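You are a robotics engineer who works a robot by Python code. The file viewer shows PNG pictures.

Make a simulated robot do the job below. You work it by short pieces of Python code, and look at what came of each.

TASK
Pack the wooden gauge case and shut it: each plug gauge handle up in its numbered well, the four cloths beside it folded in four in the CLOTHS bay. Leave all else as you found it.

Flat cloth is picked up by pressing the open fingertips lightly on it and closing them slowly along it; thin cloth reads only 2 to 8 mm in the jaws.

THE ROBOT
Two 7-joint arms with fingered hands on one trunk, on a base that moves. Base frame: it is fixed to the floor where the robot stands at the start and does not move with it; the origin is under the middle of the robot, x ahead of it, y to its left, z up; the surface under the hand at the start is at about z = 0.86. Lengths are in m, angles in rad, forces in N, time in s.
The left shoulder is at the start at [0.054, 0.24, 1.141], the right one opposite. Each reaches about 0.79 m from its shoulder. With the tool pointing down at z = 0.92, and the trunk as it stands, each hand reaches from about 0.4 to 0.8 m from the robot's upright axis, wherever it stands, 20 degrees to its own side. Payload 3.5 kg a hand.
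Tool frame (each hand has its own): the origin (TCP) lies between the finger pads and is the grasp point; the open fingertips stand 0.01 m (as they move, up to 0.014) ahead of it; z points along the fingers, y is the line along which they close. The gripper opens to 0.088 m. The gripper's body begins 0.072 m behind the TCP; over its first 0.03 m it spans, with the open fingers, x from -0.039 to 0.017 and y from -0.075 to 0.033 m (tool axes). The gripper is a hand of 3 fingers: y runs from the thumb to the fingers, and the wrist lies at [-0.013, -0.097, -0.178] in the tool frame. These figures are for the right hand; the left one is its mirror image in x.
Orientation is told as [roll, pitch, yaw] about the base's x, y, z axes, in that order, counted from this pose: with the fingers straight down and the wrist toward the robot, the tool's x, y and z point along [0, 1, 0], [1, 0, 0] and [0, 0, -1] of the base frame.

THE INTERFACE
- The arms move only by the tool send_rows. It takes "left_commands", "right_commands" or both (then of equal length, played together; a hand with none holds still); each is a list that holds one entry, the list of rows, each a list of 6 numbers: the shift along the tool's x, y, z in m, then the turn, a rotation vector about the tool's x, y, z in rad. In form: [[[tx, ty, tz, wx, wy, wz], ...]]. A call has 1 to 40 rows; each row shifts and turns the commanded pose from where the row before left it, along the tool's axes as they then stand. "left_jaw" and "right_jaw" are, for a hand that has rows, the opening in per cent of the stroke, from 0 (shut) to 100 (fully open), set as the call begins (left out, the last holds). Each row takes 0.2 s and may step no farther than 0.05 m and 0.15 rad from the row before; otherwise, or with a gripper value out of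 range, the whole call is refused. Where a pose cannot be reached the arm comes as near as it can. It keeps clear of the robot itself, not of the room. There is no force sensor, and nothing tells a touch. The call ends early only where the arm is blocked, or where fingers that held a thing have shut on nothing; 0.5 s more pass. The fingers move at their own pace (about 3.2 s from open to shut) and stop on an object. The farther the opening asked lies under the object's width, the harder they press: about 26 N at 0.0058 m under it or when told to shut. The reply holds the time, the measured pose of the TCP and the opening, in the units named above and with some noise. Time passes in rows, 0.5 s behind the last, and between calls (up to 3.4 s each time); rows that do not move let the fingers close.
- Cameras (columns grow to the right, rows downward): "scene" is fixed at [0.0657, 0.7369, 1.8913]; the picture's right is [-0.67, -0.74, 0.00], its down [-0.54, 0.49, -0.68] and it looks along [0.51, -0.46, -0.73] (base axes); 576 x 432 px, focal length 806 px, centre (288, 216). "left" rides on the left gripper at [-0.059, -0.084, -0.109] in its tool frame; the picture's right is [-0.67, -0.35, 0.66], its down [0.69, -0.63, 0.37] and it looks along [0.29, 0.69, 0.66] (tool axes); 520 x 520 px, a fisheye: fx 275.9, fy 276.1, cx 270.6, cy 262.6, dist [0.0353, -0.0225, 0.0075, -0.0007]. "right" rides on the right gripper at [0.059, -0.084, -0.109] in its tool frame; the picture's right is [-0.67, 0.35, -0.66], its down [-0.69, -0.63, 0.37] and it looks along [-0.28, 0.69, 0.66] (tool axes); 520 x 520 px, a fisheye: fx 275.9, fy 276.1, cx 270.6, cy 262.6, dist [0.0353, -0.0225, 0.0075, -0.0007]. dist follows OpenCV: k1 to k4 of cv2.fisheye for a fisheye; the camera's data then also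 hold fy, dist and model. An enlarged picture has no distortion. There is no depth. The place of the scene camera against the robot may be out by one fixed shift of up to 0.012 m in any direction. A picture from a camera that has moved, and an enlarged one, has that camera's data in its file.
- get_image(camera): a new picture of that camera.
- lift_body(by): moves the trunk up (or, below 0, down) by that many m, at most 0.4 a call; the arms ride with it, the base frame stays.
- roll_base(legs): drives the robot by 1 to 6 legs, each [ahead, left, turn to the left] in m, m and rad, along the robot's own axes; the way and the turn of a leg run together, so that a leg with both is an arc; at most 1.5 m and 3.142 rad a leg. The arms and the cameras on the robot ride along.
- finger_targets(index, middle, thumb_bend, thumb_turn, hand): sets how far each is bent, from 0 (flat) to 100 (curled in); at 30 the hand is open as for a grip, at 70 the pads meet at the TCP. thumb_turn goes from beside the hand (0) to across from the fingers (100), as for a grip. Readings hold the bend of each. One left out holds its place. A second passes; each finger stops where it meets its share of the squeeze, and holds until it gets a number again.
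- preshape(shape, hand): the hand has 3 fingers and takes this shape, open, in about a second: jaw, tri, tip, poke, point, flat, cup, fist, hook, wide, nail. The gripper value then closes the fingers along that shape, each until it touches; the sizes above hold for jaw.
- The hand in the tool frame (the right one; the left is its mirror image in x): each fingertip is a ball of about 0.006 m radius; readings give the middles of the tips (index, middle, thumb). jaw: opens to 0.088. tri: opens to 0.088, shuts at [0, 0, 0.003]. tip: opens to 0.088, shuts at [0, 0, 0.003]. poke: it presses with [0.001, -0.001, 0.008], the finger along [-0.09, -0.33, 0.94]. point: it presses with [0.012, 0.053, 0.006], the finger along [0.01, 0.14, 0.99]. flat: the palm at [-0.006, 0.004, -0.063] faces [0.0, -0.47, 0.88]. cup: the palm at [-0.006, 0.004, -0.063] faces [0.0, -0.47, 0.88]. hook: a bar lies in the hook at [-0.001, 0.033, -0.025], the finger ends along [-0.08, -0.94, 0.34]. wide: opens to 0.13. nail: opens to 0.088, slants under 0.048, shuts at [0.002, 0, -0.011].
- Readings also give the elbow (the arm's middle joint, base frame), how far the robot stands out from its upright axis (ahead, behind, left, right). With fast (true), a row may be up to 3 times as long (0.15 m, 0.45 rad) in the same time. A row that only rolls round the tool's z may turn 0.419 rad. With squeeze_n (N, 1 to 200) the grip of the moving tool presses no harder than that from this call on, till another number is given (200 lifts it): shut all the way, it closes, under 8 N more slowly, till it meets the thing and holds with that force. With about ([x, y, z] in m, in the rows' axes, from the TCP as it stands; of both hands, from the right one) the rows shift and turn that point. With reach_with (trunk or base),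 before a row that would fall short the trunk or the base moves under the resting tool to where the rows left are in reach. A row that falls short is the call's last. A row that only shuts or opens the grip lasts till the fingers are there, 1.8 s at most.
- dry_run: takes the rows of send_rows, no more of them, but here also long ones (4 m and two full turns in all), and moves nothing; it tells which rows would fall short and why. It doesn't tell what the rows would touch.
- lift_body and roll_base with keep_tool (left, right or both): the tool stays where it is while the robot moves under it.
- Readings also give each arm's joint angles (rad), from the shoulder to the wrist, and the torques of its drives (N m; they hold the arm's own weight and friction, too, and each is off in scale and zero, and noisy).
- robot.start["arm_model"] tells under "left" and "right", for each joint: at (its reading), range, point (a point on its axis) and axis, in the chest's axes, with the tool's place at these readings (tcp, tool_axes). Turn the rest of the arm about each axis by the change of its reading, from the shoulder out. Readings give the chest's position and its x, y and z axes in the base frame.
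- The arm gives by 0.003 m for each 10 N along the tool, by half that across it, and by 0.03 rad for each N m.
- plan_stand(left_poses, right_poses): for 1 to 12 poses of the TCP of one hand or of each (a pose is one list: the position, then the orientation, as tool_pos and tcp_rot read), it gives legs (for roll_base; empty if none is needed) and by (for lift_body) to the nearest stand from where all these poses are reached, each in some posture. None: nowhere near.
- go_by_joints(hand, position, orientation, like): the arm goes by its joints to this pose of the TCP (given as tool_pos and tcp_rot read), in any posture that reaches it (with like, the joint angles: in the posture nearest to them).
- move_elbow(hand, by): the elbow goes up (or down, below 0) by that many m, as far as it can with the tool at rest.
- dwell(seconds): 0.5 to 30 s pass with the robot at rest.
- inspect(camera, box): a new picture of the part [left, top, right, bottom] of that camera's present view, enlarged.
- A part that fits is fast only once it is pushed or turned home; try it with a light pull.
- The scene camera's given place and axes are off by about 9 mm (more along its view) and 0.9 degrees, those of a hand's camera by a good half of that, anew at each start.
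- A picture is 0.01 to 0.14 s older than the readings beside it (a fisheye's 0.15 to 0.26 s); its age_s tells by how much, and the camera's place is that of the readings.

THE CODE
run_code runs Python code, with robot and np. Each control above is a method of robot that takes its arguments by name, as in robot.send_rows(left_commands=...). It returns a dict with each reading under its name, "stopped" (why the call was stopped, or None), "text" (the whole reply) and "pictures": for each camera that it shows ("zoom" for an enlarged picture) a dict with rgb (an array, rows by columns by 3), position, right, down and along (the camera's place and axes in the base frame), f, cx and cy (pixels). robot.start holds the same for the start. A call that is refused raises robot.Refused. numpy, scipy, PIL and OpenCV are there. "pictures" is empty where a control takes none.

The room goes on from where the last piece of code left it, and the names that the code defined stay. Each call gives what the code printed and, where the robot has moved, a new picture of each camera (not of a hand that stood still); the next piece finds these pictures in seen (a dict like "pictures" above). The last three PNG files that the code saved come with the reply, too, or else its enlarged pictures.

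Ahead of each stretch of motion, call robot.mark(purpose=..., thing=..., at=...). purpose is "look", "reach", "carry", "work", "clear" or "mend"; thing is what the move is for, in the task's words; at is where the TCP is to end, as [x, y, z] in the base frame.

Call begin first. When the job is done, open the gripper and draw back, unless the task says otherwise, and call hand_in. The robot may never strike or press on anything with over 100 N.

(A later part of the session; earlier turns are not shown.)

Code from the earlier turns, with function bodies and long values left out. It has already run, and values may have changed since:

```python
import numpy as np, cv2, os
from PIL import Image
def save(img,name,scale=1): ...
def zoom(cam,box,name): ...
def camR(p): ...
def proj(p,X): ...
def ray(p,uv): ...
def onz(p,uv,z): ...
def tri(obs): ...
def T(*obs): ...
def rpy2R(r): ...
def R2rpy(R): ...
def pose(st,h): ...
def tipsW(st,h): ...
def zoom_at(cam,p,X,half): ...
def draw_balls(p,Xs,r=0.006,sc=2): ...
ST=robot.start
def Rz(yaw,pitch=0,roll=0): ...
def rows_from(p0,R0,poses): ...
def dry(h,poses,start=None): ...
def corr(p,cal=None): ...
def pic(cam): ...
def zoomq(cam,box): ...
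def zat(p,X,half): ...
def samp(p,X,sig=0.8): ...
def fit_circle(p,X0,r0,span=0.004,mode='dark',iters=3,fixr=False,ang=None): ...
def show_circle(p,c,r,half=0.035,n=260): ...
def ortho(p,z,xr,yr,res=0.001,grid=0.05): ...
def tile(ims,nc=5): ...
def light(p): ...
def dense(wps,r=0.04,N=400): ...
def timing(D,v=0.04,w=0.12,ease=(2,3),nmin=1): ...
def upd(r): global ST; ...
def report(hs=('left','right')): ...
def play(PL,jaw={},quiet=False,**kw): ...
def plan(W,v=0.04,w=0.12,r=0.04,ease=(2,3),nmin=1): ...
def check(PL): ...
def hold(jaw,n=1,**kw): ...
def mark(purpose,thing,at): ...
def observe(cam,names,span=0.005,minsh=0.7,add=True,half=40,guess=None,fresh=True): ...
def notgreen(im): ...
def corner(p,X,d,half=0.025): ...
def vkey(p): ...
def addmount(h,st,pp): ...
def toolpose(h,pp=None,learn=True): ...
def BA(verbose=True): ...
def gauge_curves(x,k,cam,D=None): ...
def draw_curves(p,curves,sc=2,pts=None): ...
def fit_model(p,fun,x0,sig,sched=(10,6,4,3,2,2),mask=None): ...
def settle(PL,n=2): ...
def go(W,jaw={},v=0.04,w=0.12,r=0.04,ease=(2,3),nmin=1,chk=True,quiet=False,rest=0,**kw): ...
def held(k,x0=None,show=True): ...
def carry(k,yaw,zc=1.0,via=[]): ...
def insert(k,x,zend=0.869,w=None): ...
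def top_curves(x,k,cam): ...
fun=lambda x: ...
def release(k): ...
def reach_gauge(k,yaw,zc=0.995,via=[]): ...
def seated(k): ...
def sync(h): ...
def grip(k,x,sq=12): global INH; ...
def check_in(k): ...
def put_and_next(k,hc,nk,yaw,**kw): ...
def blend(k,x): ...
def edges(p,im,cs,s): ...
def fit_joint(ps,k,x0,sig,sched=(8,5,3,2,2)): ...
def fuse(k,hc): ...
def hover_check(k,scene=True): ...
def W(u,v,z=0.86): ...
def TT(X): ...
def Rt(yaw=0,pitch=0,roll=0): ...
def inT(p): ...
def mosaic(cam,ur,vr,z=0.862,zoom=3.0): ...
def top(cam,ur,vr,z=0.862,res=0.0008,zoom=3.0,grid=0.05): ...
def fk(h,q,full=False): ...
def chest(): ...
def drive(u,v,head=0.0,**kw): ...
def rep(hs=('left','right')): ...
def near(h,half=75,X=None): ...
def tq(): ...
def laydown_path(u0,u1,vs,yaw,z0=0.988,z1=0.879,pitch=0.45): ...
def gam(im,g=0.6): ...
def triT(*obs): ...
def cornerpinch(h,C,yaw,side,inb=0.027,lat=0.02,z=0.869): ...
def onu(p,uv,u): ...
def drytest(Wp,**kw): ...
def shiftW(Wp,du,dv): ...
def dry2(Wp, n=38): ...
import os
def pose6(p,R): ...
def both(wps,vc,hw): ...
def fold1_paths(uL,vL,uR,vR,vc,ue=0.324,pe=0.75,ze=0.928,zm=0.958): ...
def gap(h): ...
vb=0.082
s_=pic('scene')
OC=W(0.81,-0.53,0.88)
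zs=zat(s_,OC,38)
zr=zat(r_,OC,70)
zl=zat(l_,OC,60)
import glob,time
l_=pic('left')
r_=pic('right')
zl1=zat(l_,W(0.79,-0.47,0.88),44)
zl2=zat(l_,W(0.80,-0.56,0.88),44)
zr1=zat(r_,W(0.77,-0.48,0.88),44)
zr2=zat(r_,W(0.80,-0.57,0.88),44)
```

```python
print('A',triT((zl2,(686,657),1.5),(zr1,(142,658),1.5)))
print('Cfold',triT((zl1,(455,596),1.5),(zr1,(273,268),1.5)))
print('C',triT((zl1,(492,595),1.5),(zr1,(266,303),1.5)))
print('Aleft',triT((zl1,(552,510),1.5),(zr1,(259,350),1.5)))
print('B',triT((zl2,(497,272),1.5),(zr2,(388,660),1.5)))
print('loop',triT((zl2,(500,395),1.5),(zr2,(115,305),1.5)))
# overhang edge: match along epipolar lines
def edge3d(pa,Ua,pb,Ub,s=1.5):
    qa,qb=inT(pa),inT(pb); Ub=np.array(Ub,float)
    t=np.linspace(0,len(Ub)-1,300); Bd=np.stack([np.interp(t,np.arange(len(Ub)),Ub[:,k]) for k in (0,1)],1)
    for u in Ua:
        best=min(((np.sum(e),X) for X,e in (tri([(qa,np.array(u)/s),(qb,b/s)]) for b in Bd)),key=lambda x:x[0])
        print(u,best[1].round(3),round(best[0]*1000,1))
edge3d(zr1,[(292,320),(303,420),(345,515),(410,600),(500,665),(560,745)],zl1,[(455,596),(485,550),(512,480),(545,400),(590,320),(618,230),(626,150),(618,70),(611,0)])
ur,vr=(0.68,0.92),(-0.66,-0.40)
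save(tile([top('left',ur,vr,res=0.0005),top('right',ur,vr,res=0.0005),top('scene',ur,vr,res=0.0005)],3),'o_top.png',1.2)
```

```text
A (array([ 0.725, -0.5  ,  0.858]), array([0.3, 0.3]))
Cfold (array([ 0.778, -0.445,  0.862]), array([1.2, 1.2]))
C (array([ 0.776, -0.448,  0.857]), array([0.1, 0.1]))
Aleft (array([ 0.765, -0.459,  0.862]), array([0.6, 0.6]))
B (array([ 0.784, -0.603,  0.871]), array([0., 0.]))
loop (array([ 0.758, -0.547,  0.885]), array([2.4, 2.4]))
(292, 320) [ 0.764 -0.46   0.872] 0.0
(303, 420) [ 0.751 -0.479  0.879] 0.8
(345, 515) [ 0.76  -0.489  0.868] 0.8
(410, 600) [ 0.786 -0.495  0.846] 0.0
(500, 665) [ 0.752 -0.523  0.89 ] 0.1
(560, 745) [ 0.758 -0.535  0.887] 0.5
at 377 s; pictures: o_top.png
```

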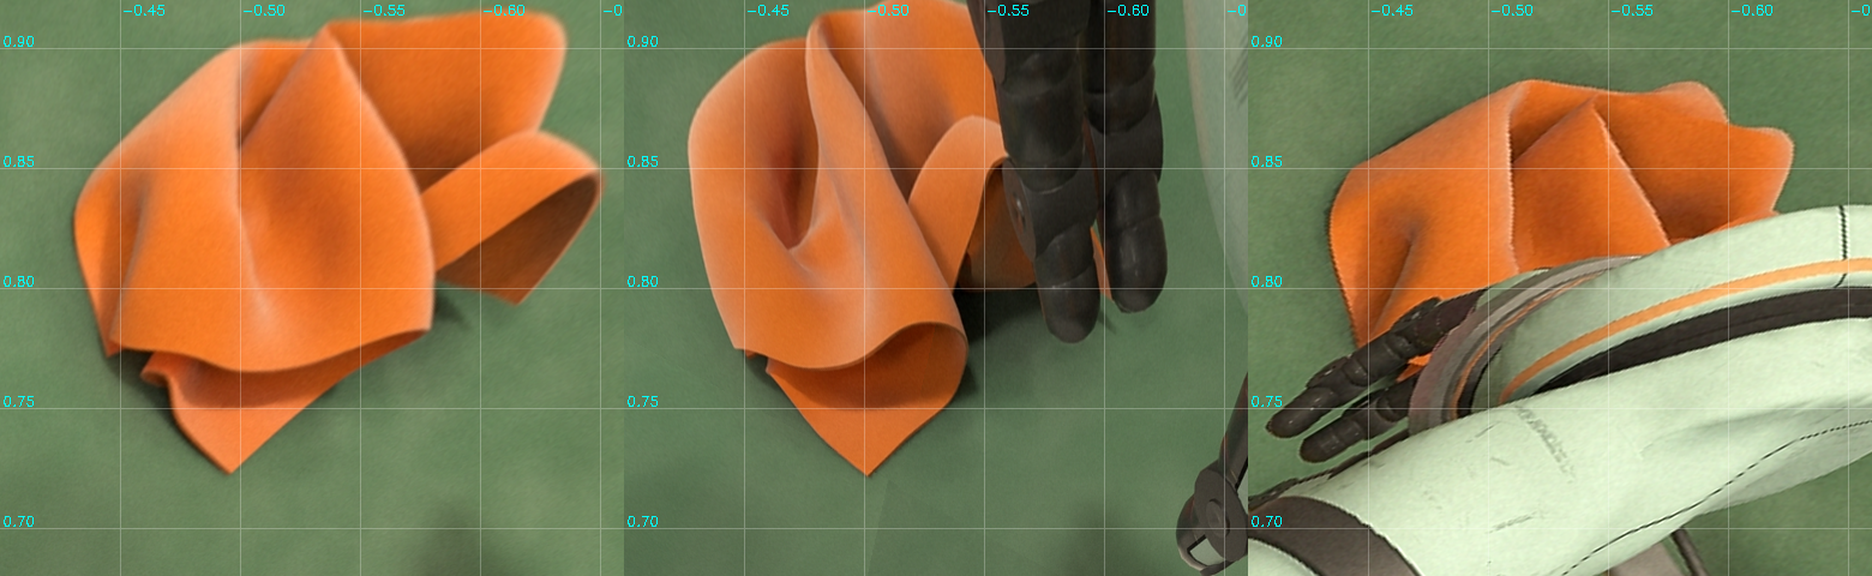

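```python
for yw in (-0.7,-0.9,-1.1):
    print(yw); dry2({'right':[(W(0.78,-0.60,0.95),Rt(yw)),(W(0.797,-0.604,0.876),Rt(yw)),(W(0.79,-0.60,1.05),Rt(yw*0.7)),(W(0.62,-0.50,1.24),Rt(0))]},n=32)
rep()
for k in ['sb','sc','s','zc','Z1','Z2','rb','lb']:
    p_=globals()[k]; print(k,p_.get('cam'),p_['rgb'].shape,round(p_['f']))
```

```text
-0.7
per 8 | every row is in reach
-0.9
per 8 | every row is in reach
-1.1
per 8 | every row is in reach
left T [ 0.6601 -0.2796  0.9849] cmd [ 0.66  -0.28   0.985] rpy [-0.    -0.004 -0.704] open 0.0264 elbowT [ 0.42 -0.02  1.03] q [1.105, 0.583, -0.494, 1.665, 1.497, -1.785, 0.75]
right T [ 0.6399 -0.5997  0.9899] cmd [ 0.64 -0.6   0.99] rpy [0.    0.002 0.452] open 0.0386 elbowT [ 0.34 -0.82  1.26] q [1.916, 1.388, -1.871, 1.868, -1.791, 0.721, -2.833]
sb scene (432, 576, 3) 806
sc scene (432, 576, 3) 806
s scene (432, 576, 3) 806
zc right (520, 520, 3) 583
Z1 right (520, 520, 3) 296
Z2 scene (432, 576, 3) 1741
rb right (520, 520, 3) 276
lb left (520, 520, 3) 276
at 377 s; pictures: scene
```

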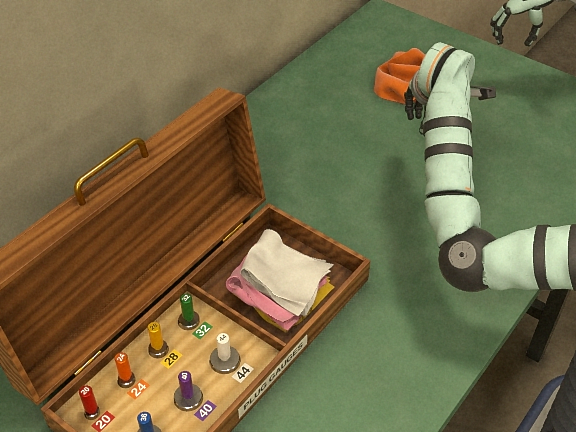

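```python
mark('reach','orange cloth',W(0.797,-0.604,0.876))
go({'right':[(W(0.75,-0.605,0.975),Rt(-0.6),0.04),(W(0.79,-0.607,0.94),Rt(-0.9))]},jaw={'right':52},v=0.035,w=0.14,ease=(2,3),rest=2)
rep(('right',))
l_=pic('left'); r_=pic('right')
zl2=zat(l_,W(0.80,-0.59,0.88),44); zr2=zat(r_,W(0.80,-0.59,0.88),75)
save(tile([zl2['rgb'],zr2['rgb']],2),'o_z.png',1.8)
save(zat(r_,W(0.80,-0.54,0.88),170)['rgb'],'o_w.png',1.8)
```

```text
right pos [ 0.8828 -0.462   0.9407] rpy [ 0.003  0.    -0.728] err mm [0.3 0.3 0.7] rot err [ 0.002 -0.002 -0.001] open 0.0444 elbow [0.563, -0.555, 1.201]
t 380.6 stopped None
right T [ 0.7903 -0.6068  0.9407] cmd [ 0.79  -0.607  0.94 ] rpy [ 0.003  0.    -0.901] open 0.0444 elbowT [ 0.46 -0.64  1.2 ] q [1.817, 0.639, -1.939, 0.89, -2.1, 1.401, -1.911]
at 381 s; pictures: scene, right, o_z.png, o_w.png
```

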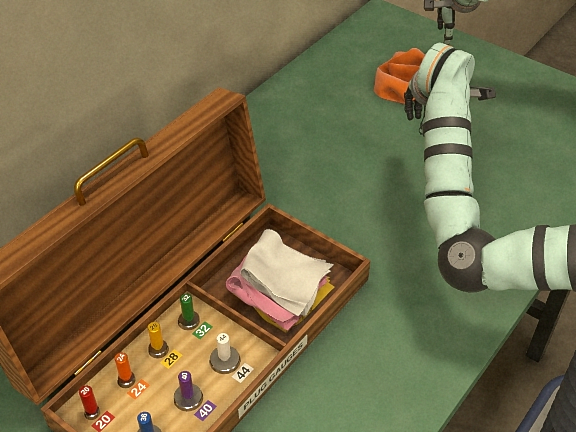

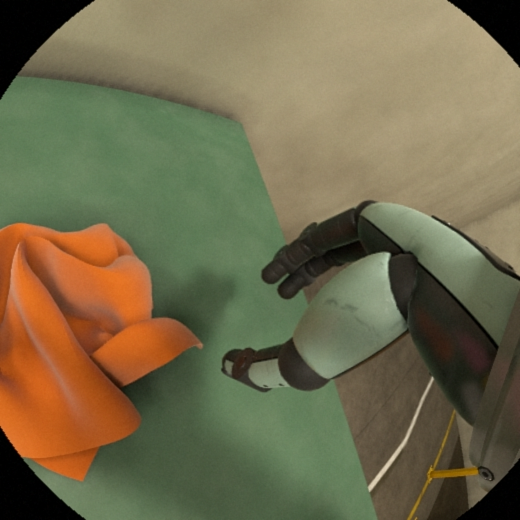

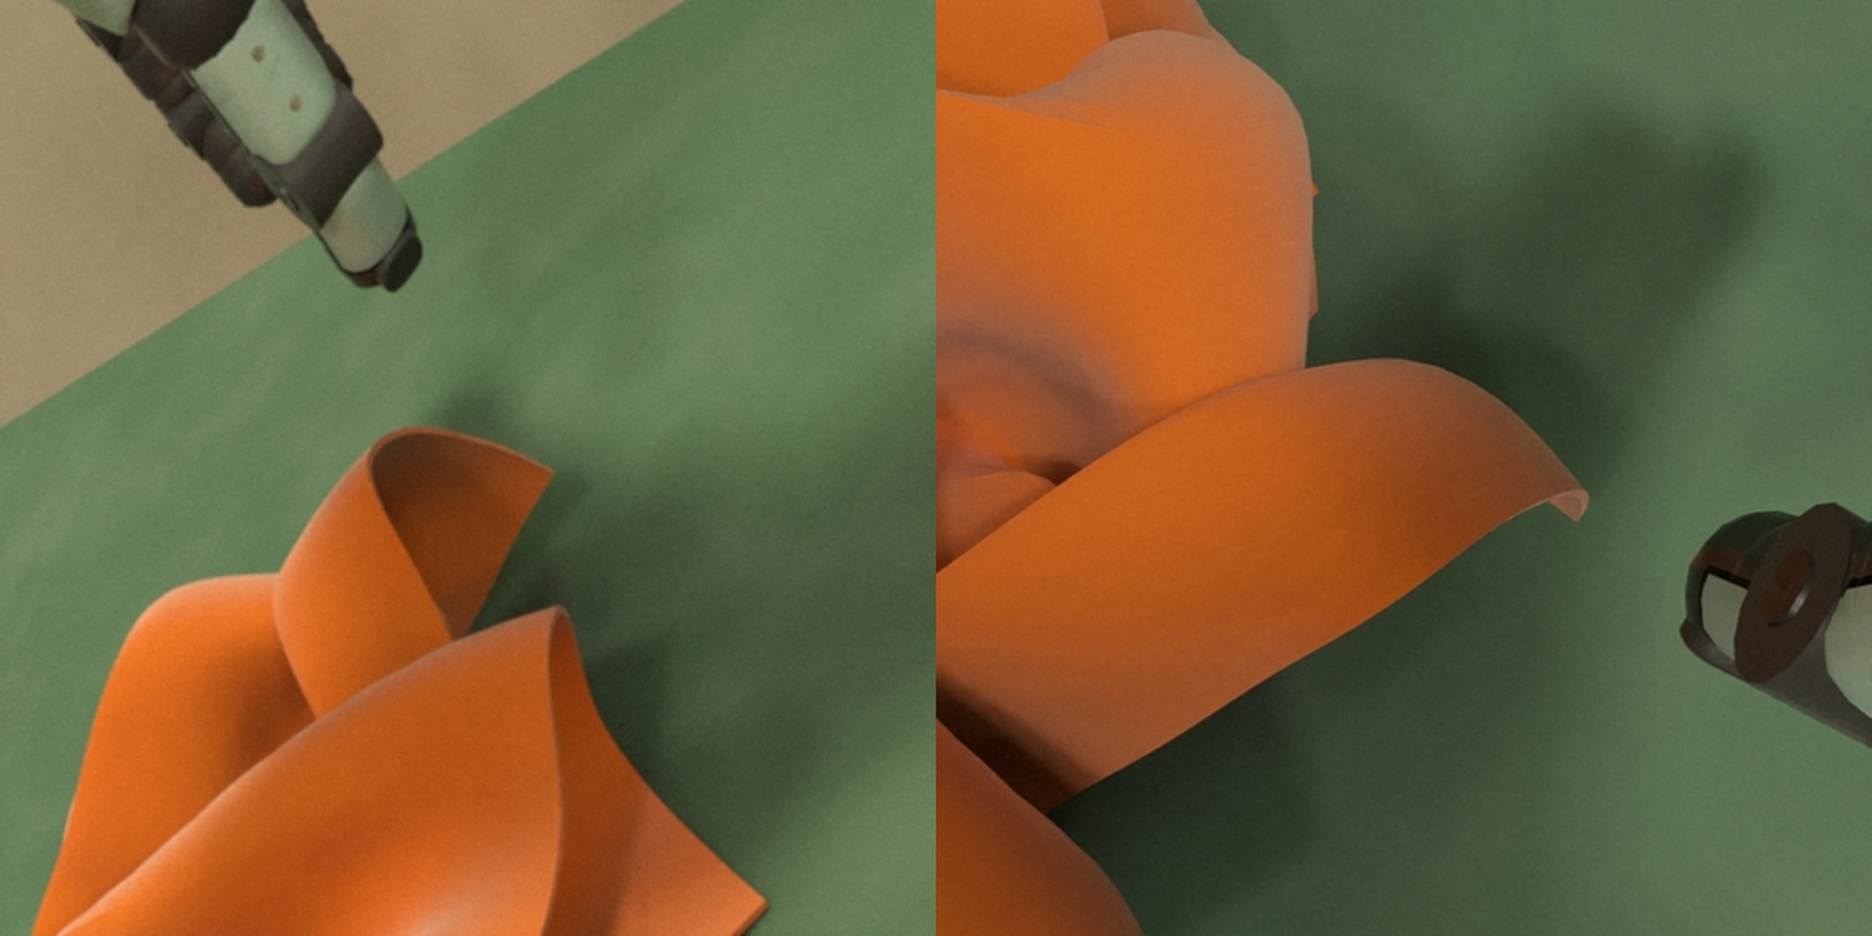

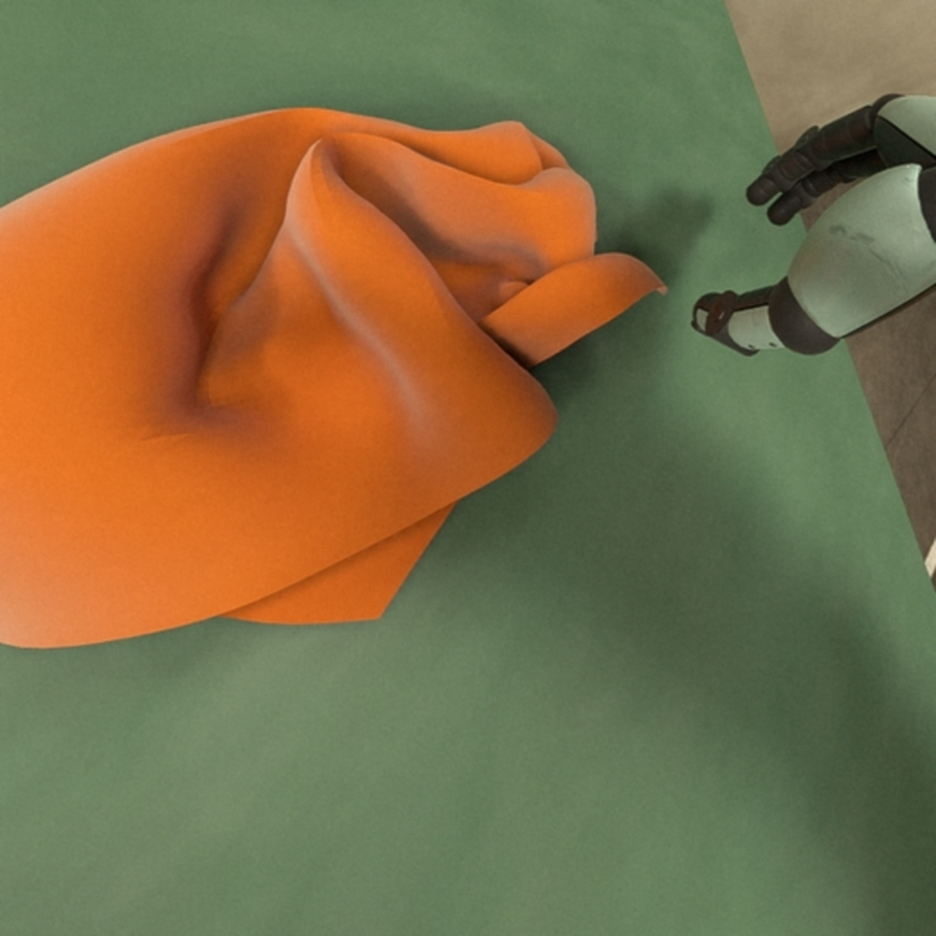

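```python
print('B',triT((zl2,(555,471),1.8),(zr2,(642,521),1.8)))
edge3d(zl2,[(500,447),(450,432),(410,428),(380,440),(370,465),(385,520),(420,580),(452,638)],zr2,[(642,521),(652,497),(640,490),(600,505),(560,528),(480,590),(380,650),(250,730),(115,808)],s=1.8)
ql=inT(zl2)
for z in (0.861,0.865,0.87): print('lower edge',z,onz(ql,np.array([510,550])/1.8,z).round(3),onz(ql,np.array([468,632])/1.8,z).round(3))
qr=inT(zr2)
for z in (0.875,0.885,0.895): print('hood outline',z,[onz(qr,np.array(u)/1.8,z).round(3)[:2] for u in [(640,485),(560,400),(455,358),(365,368)]])
print(qr['position'],ql['position'])
```

```text
B (array([ 0.783, -0.604,  0.871]), array([0.1, 0.1]))
(500, 447) [ 0.786 -0.599  0.884] 0.0
(450, 432) [ 0.786 -0.591  0.896] 0.0
(410, 428) [ 0.786 -0.582  0.905] 0.0
(380, 440) [ 0.785 -0.572  0.912] 0.0
(370, 465) [ 0.782 -0.563  0.915] 0.0
(385, 520) [ 0.78  -0.555  0.91 ] 0.0
(420, 580) [ 0.778 -0.55   0.9  ] 0.0
(452, 638) [ 0.776 -0.545  0.891] 0.1
lower edge 0.861 [ 0.798 -0.602  0.861] [ 0.803 -0.584  0.861]
lower edge 0.865 [ 0.794 -0.597  0.865] [ 0.799 -0.579  0.865]
lower edge 0.87 [ 0.789 -0.59   0.87 ] [ 0.794 -0.573  0.87 ]
hood outline 0.875 [array([ 0.787, -0.603]), array([ 0.801, -0.595]), array([ 0.809, -0.583]), array([ 0.81 , -0.572])]
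hood outline 0.885 [array([ 0.787, -0.597]), array([ 0.8 , -0.59]), array([ 0.807, -0.579]), array([ 0.809, -0.569])]
hood outline 0.895 [array([ 0.787, -0.592]), array([ 0.799, -0.585]), array([ 0.806, -0.574]), array([ 0.807, -0.565])]
[ 0.78475542 -0.50957003  1.04517045] [ 0.56099428 -0.27362202  1.098433  ]
at 381 s; pictures: none, as the robot has not moved
```

```python
yb=-0.75
go({'right':[(W(0.786,-0.598,0.915),Rt(yb),0.012),(W(0.787,-0.596,0.884),Rt(yb),0.006),(W(0.7965,-0.5925,0.880),Rt(yb))]},v=0.014,ease=(1,2),rest=1)
l_=pic('left'); r_=pic('right')
save(tile([zat(l_,W(0.795,-0.59,0.885),44)['rgb'],zat(r_,W(0.795,-0.59,0.885),90)['rgb']],2),'o_z.png',1.6)
```

```text
right pos [ 0.8867 -0.4469  0.8804] rpy [-0.004  0.003 -0.579] err mm [0.3 0.  0.4] rot err [-0.002  0.005 -0.002] open 0.0444 elbow [0.566, -0.547, 1.162]
t 382.4 stopped None
at 382 s; pictures: scene, right, o_z.png
```

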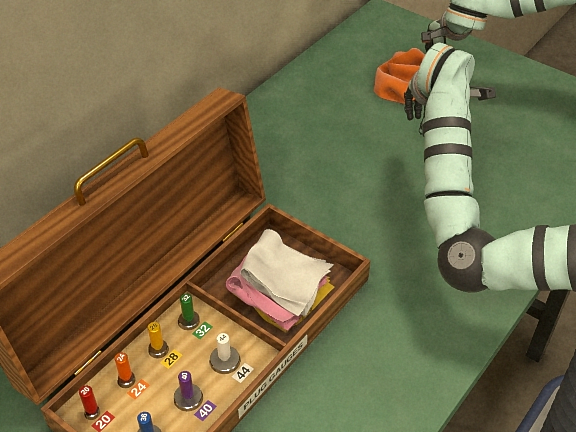

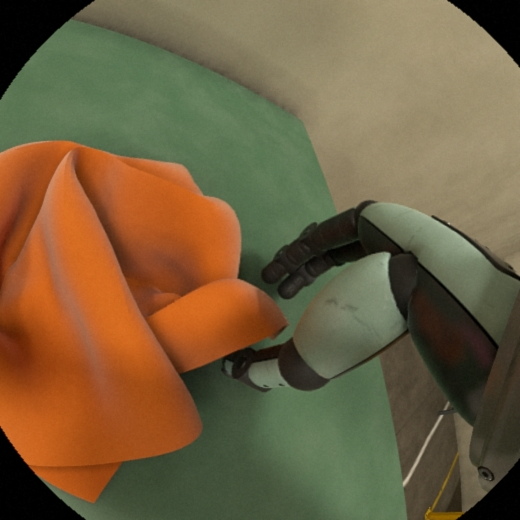

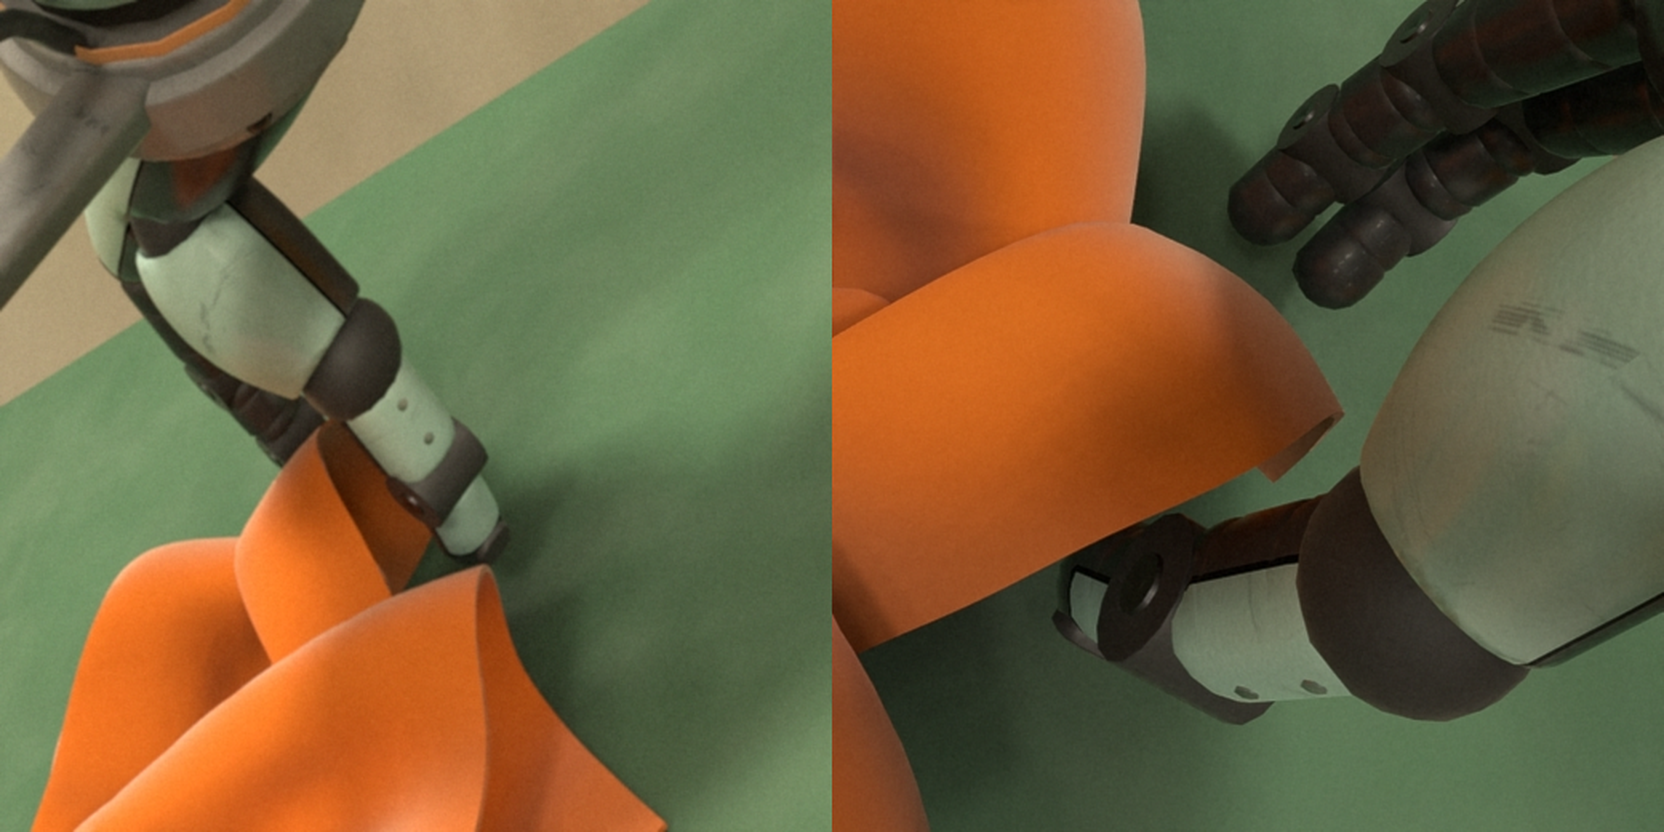

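```python
hold({'right':0},8,squeeze_n=9)
print(gap('right'),ST['right_fingertips'],ST['right_bend'])
l_=pic('left'); r_=pic('right')
save(tile([zat(l_,W(0.795,-0.59,0.885),44)['rgb'],zat(r_,W(0.795,-0.59,0.885),70)['rgb']],2),'o_z.png',1.6)
```

```text
right pos [ 0.8866 -0.4471  0.8804] rpy [-0.004  0.002 -0.579] err mm [ 0.2 -0.2  0.4] rot err [-0.002  0.004 -0.002] open 0.0 elbow [0.566, -0.547, 1.162]
t 386.1 stopped None
0.0064 [[0.0076, 0.0011, 0.0026], [-0.0089, -0.0013, 0.0024], [0.0012, -0.0065, 0.0031]] [71.0, 72.0, 70.0, 100.0]
at 386 s; pictures: scene, right, o_z.png
```

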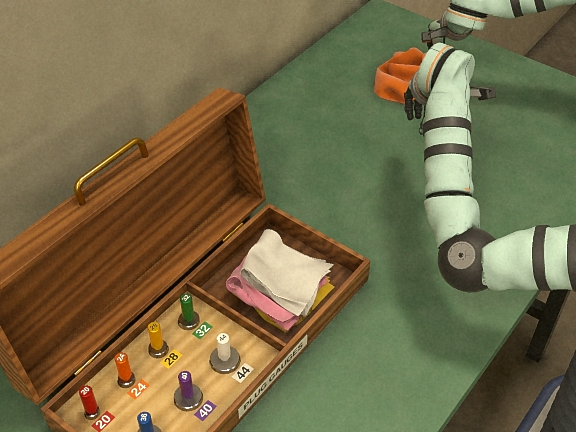

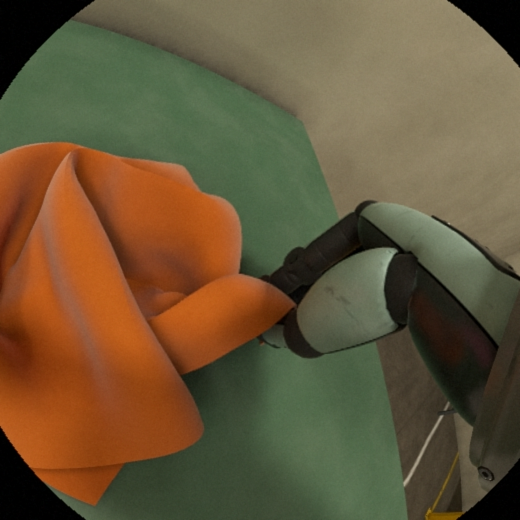

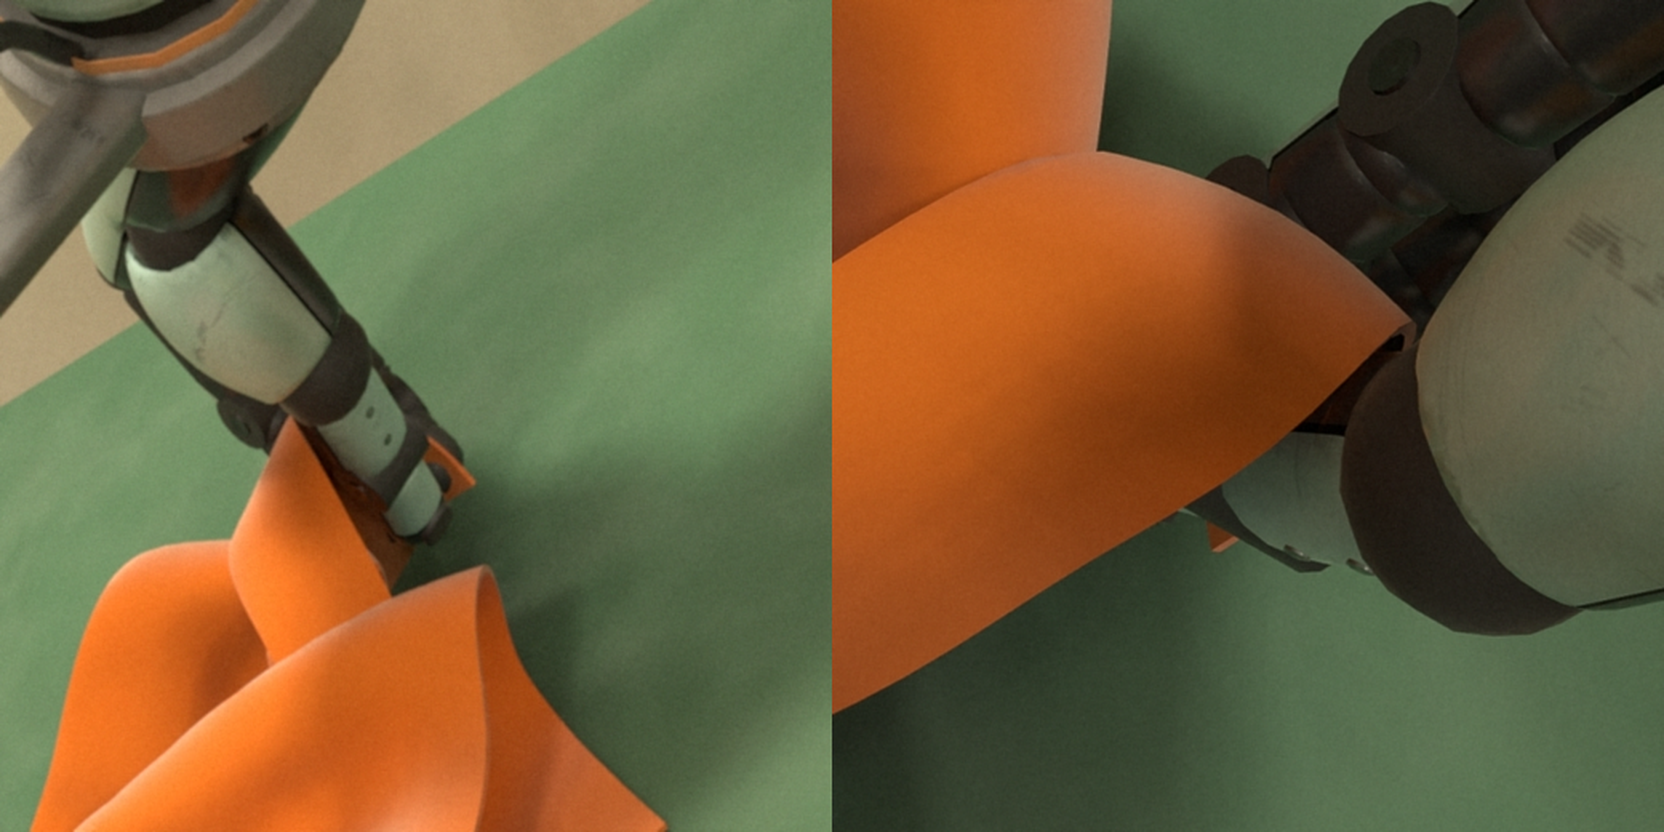

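```python
mark('work','orange cloth',W(0.62,-0.48,1.235))
go({'right':[(W(0.792,-0.59,0.96),Rt(-0.7),0.03),(W(0.76,-0.55,1.12),Rt(-0.45),0.06),(W(0.62,-0.49,1.245),Rt(0.0))]},v=0.027,ease=(3,4),rest=3,squeeze_n=10)
print(gap('right'))
l_=pic('left'); r_=pic('right'); s_=pic('scene')
X=W(0.62,-0.48,1.05)
zl=zat(l_,X,175); zr=zat(r_,X,110); zs=zat(s_,W(0.62,-0.47,0.98),70)
save(tile([zl['rgb'],zr['rgb'],zs['rgb']],3),'o_hang.png',1.1)
```

```text
right pos [ 0.6943 -0.3761  1.2457] rpy [0.    0.002 0.173] err mm [-0.6  0.1  0.7] rot err [-0.     0.002  0.   ] open 0.0 elbow [0.457, -0.652, 1.376]
t 390.8 stopped None
0.0065
at 391 s; pictures: scene, right, o_hang.png
```

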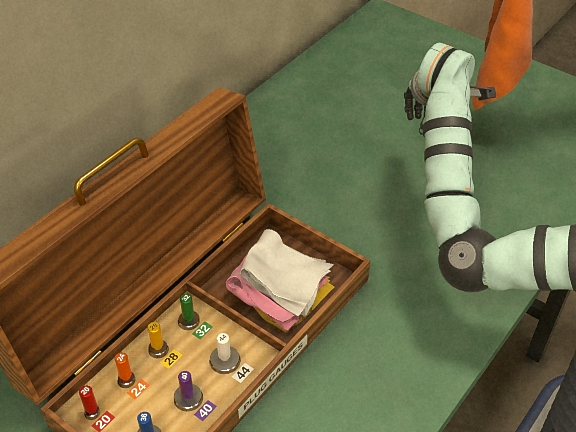

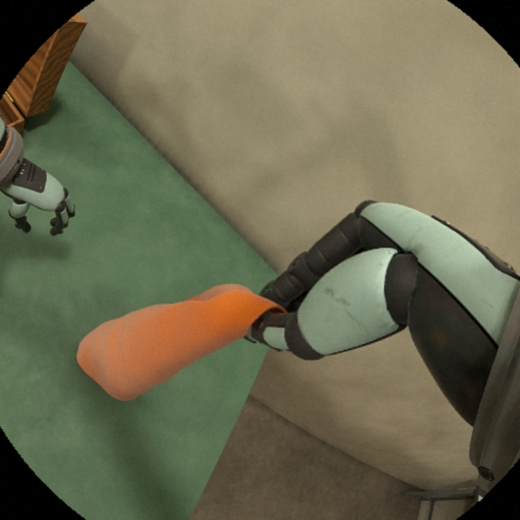

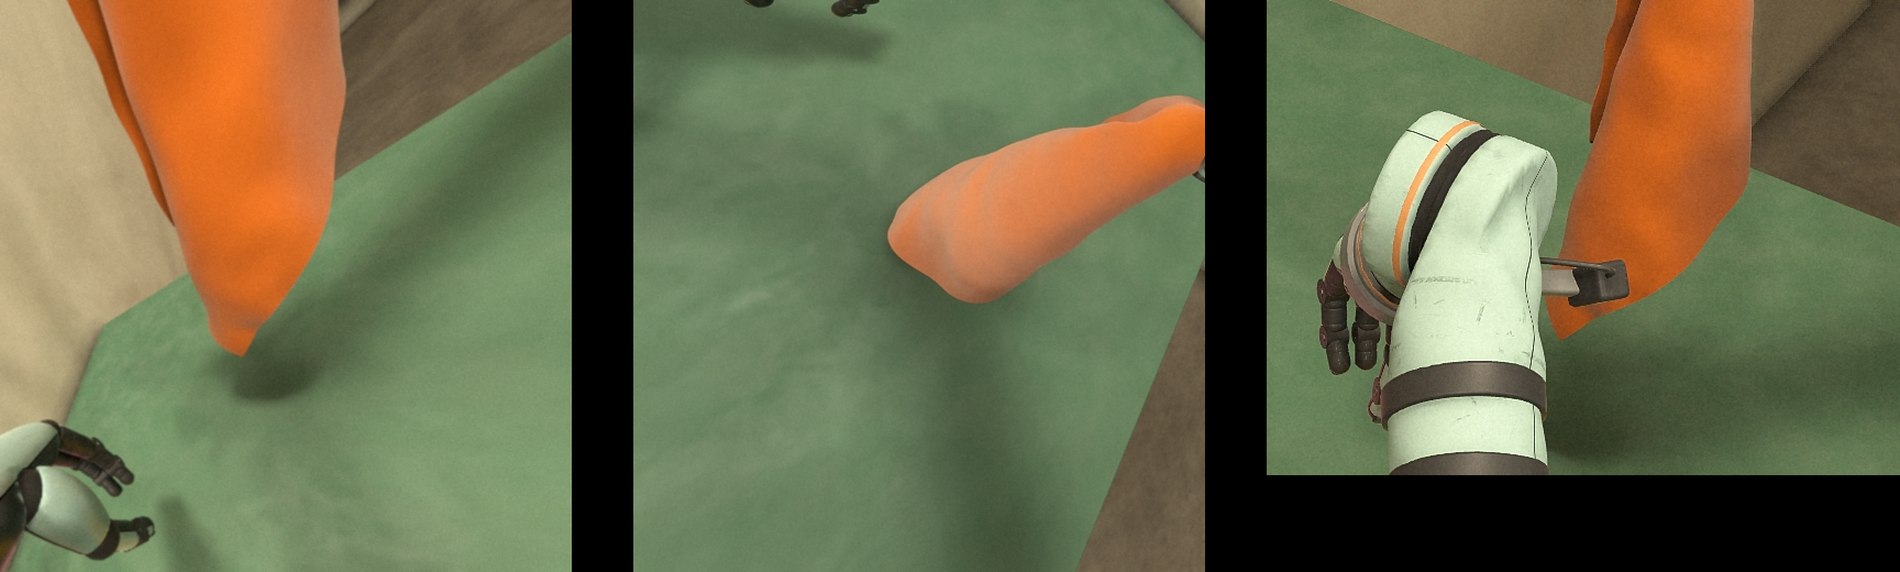

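```python
l_=pic('left'); r_=pic('right'); s_=pic('scene')
save(tile([l_['rgb'],near('right',60)['rgb'],zat(r_,W(0.62,-0.47,1.1),70)['rgb']],3),'o_hang.png',1.25)
rep()
print('tip',triT((zl,(243,356),1.1),(zs,(1560-1267,340),1.1)))
print('E?',triT((zl,(174,226),1.1),(zs,(1591-1267,142),1.1)))
```

```text
left T [ 0.6601 -0.2789  0.9849] cmd [ 0.66  -0.28   0.985] rpy [-0.002 -0.004 -0.704] open 0.0264 elbowT [ 0.42 -0.02  1.03] q [1.105, 0.583, -0.494, 1.665, 1.497, -1.785, 0.75]
right T [ 0.6194 -0.4898  1.2457] cmd [ 0.62  -0.49   1.245] rpy [-0.     0.002  0.   ] open 0.0 elbowT [ 0.34 -0.72  1.38] q [2.463, 1.098, -1.737, 1.618, -1.829, 1.559, -2.601]
tip (array([ 0.616, -0.417,  0.945]), array([0.7, 0.7]))
E? (array([ 0.645, -0.471,  1.032]), array([1.7, 1.7]))
at 395 s; pictures: o_hang.png
```

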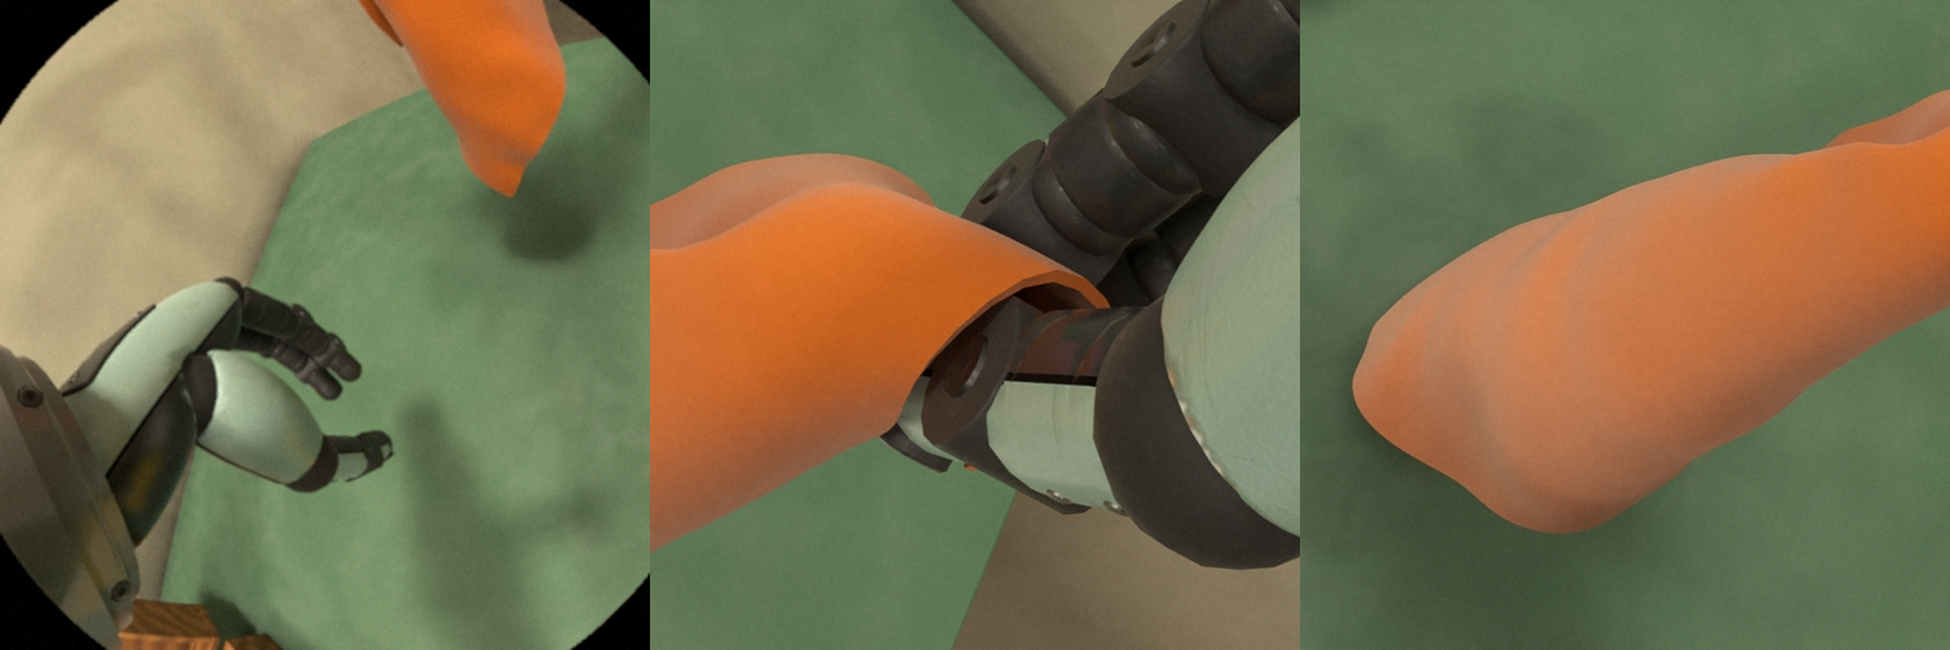

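```python
WP={'right':[(W(0.63,-0.53,1.215),Rt(-1.5))],'left':[(W(0.56,-0.30,1.0),Rt(-0.8,-0.2),0.04),(W(0.52,-0.37,1.01),Rt(-0.9,-0.35))]}
mark('reach','orange cloth',W(0.61,-0.51,1.0))
go(WP,jaw={'left':45},v=0.03,w=0.12,ease=(3,4),rest=4)
l_=pic('left'); r_=pic('right'); s_=pic('scene')
X=W(0.66,-0.53,1.02)
zl=zat(l_,X,150); zr=zat(r_,X,110); zs=zat(s_,W(0.66,-0.53,0.98),60)
save(tile([zl['rgb'],zr['rgb'],zs['rgb']],3),'o_hang.png',1.1)
```

```text
right pos [ 0.7109 -0.4135  1.2164] rpy [-0.002 -0.003 -1.323] err mm [-0.8  0.4  1.4] rot err [-0.003  0.001  0.004] open 0.0 elbow [0.465, -0.524, 1.392]
left pos [ 0.5753 -0.2749  1.0097] rpy [-0.002 -0.347 -0.726] err mm [-0.5  0.3 -0.3] rot err [0.001 0.003 0.001] open 0.0389 elbow [0.38, 0.039, 0.964]
t 399.8 stopped None
at 400 s; pictures: scene, right, left, o_hang.png
```

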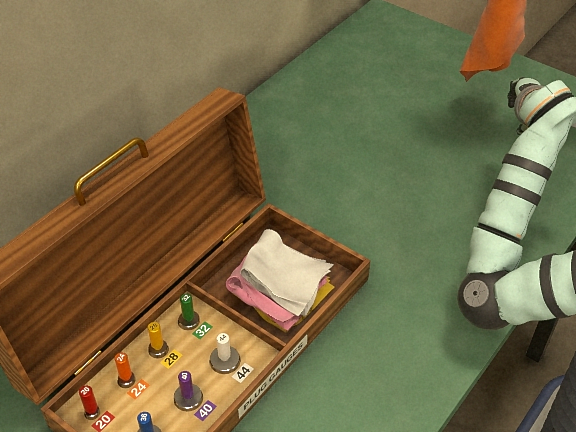

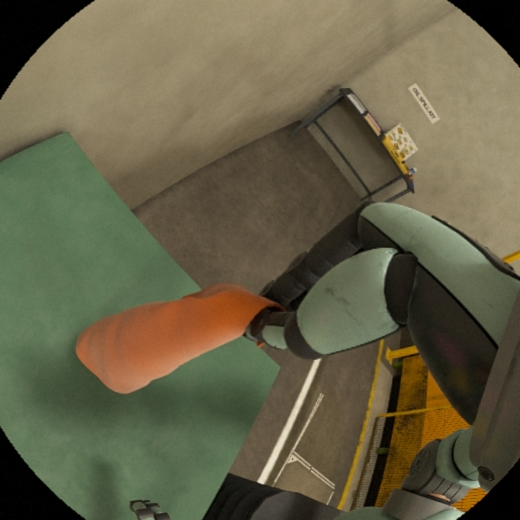

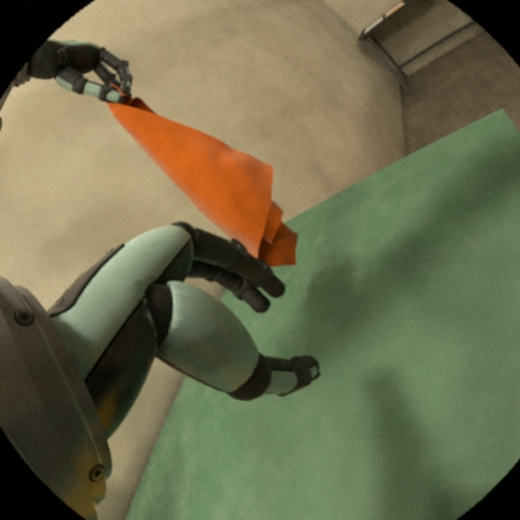

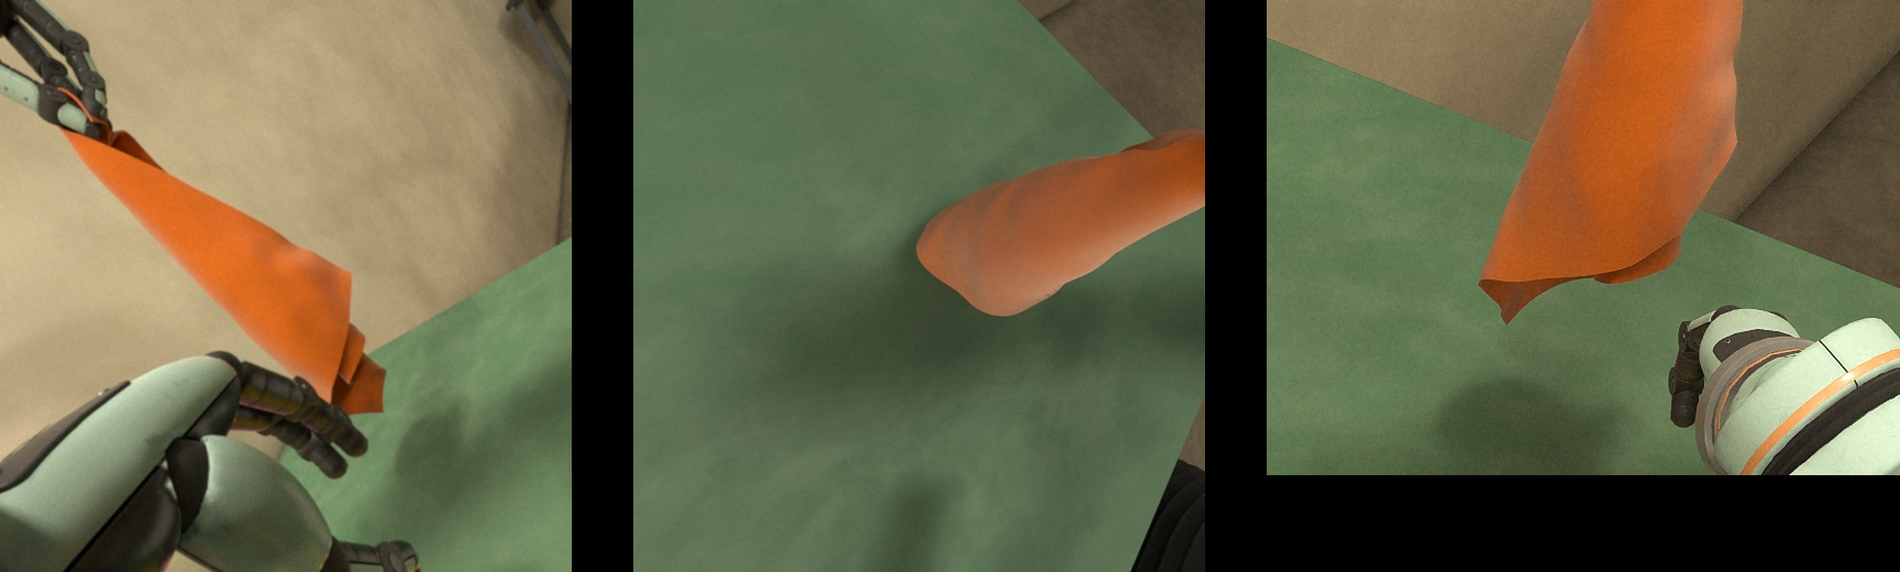

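```python
l_=pic('left'); s_=pic('scene')
zl=zoomq('left',[205,140,335,270]); zs=zoomq('scene',[440,0,560,90]); zg=zoomq('left',[80,55,180,155])
save(tile([zl['rgb'],zs['rgb']],2),'o_z.png',1.7)
save(zg['rgb'],'o_g.png',1.5)
print(inT(zl)['position'])
```

```text
[ 0.40252362 -0.31869759  1.08973102]
at 400 s; pictures: o_z.png, o_g.png
```

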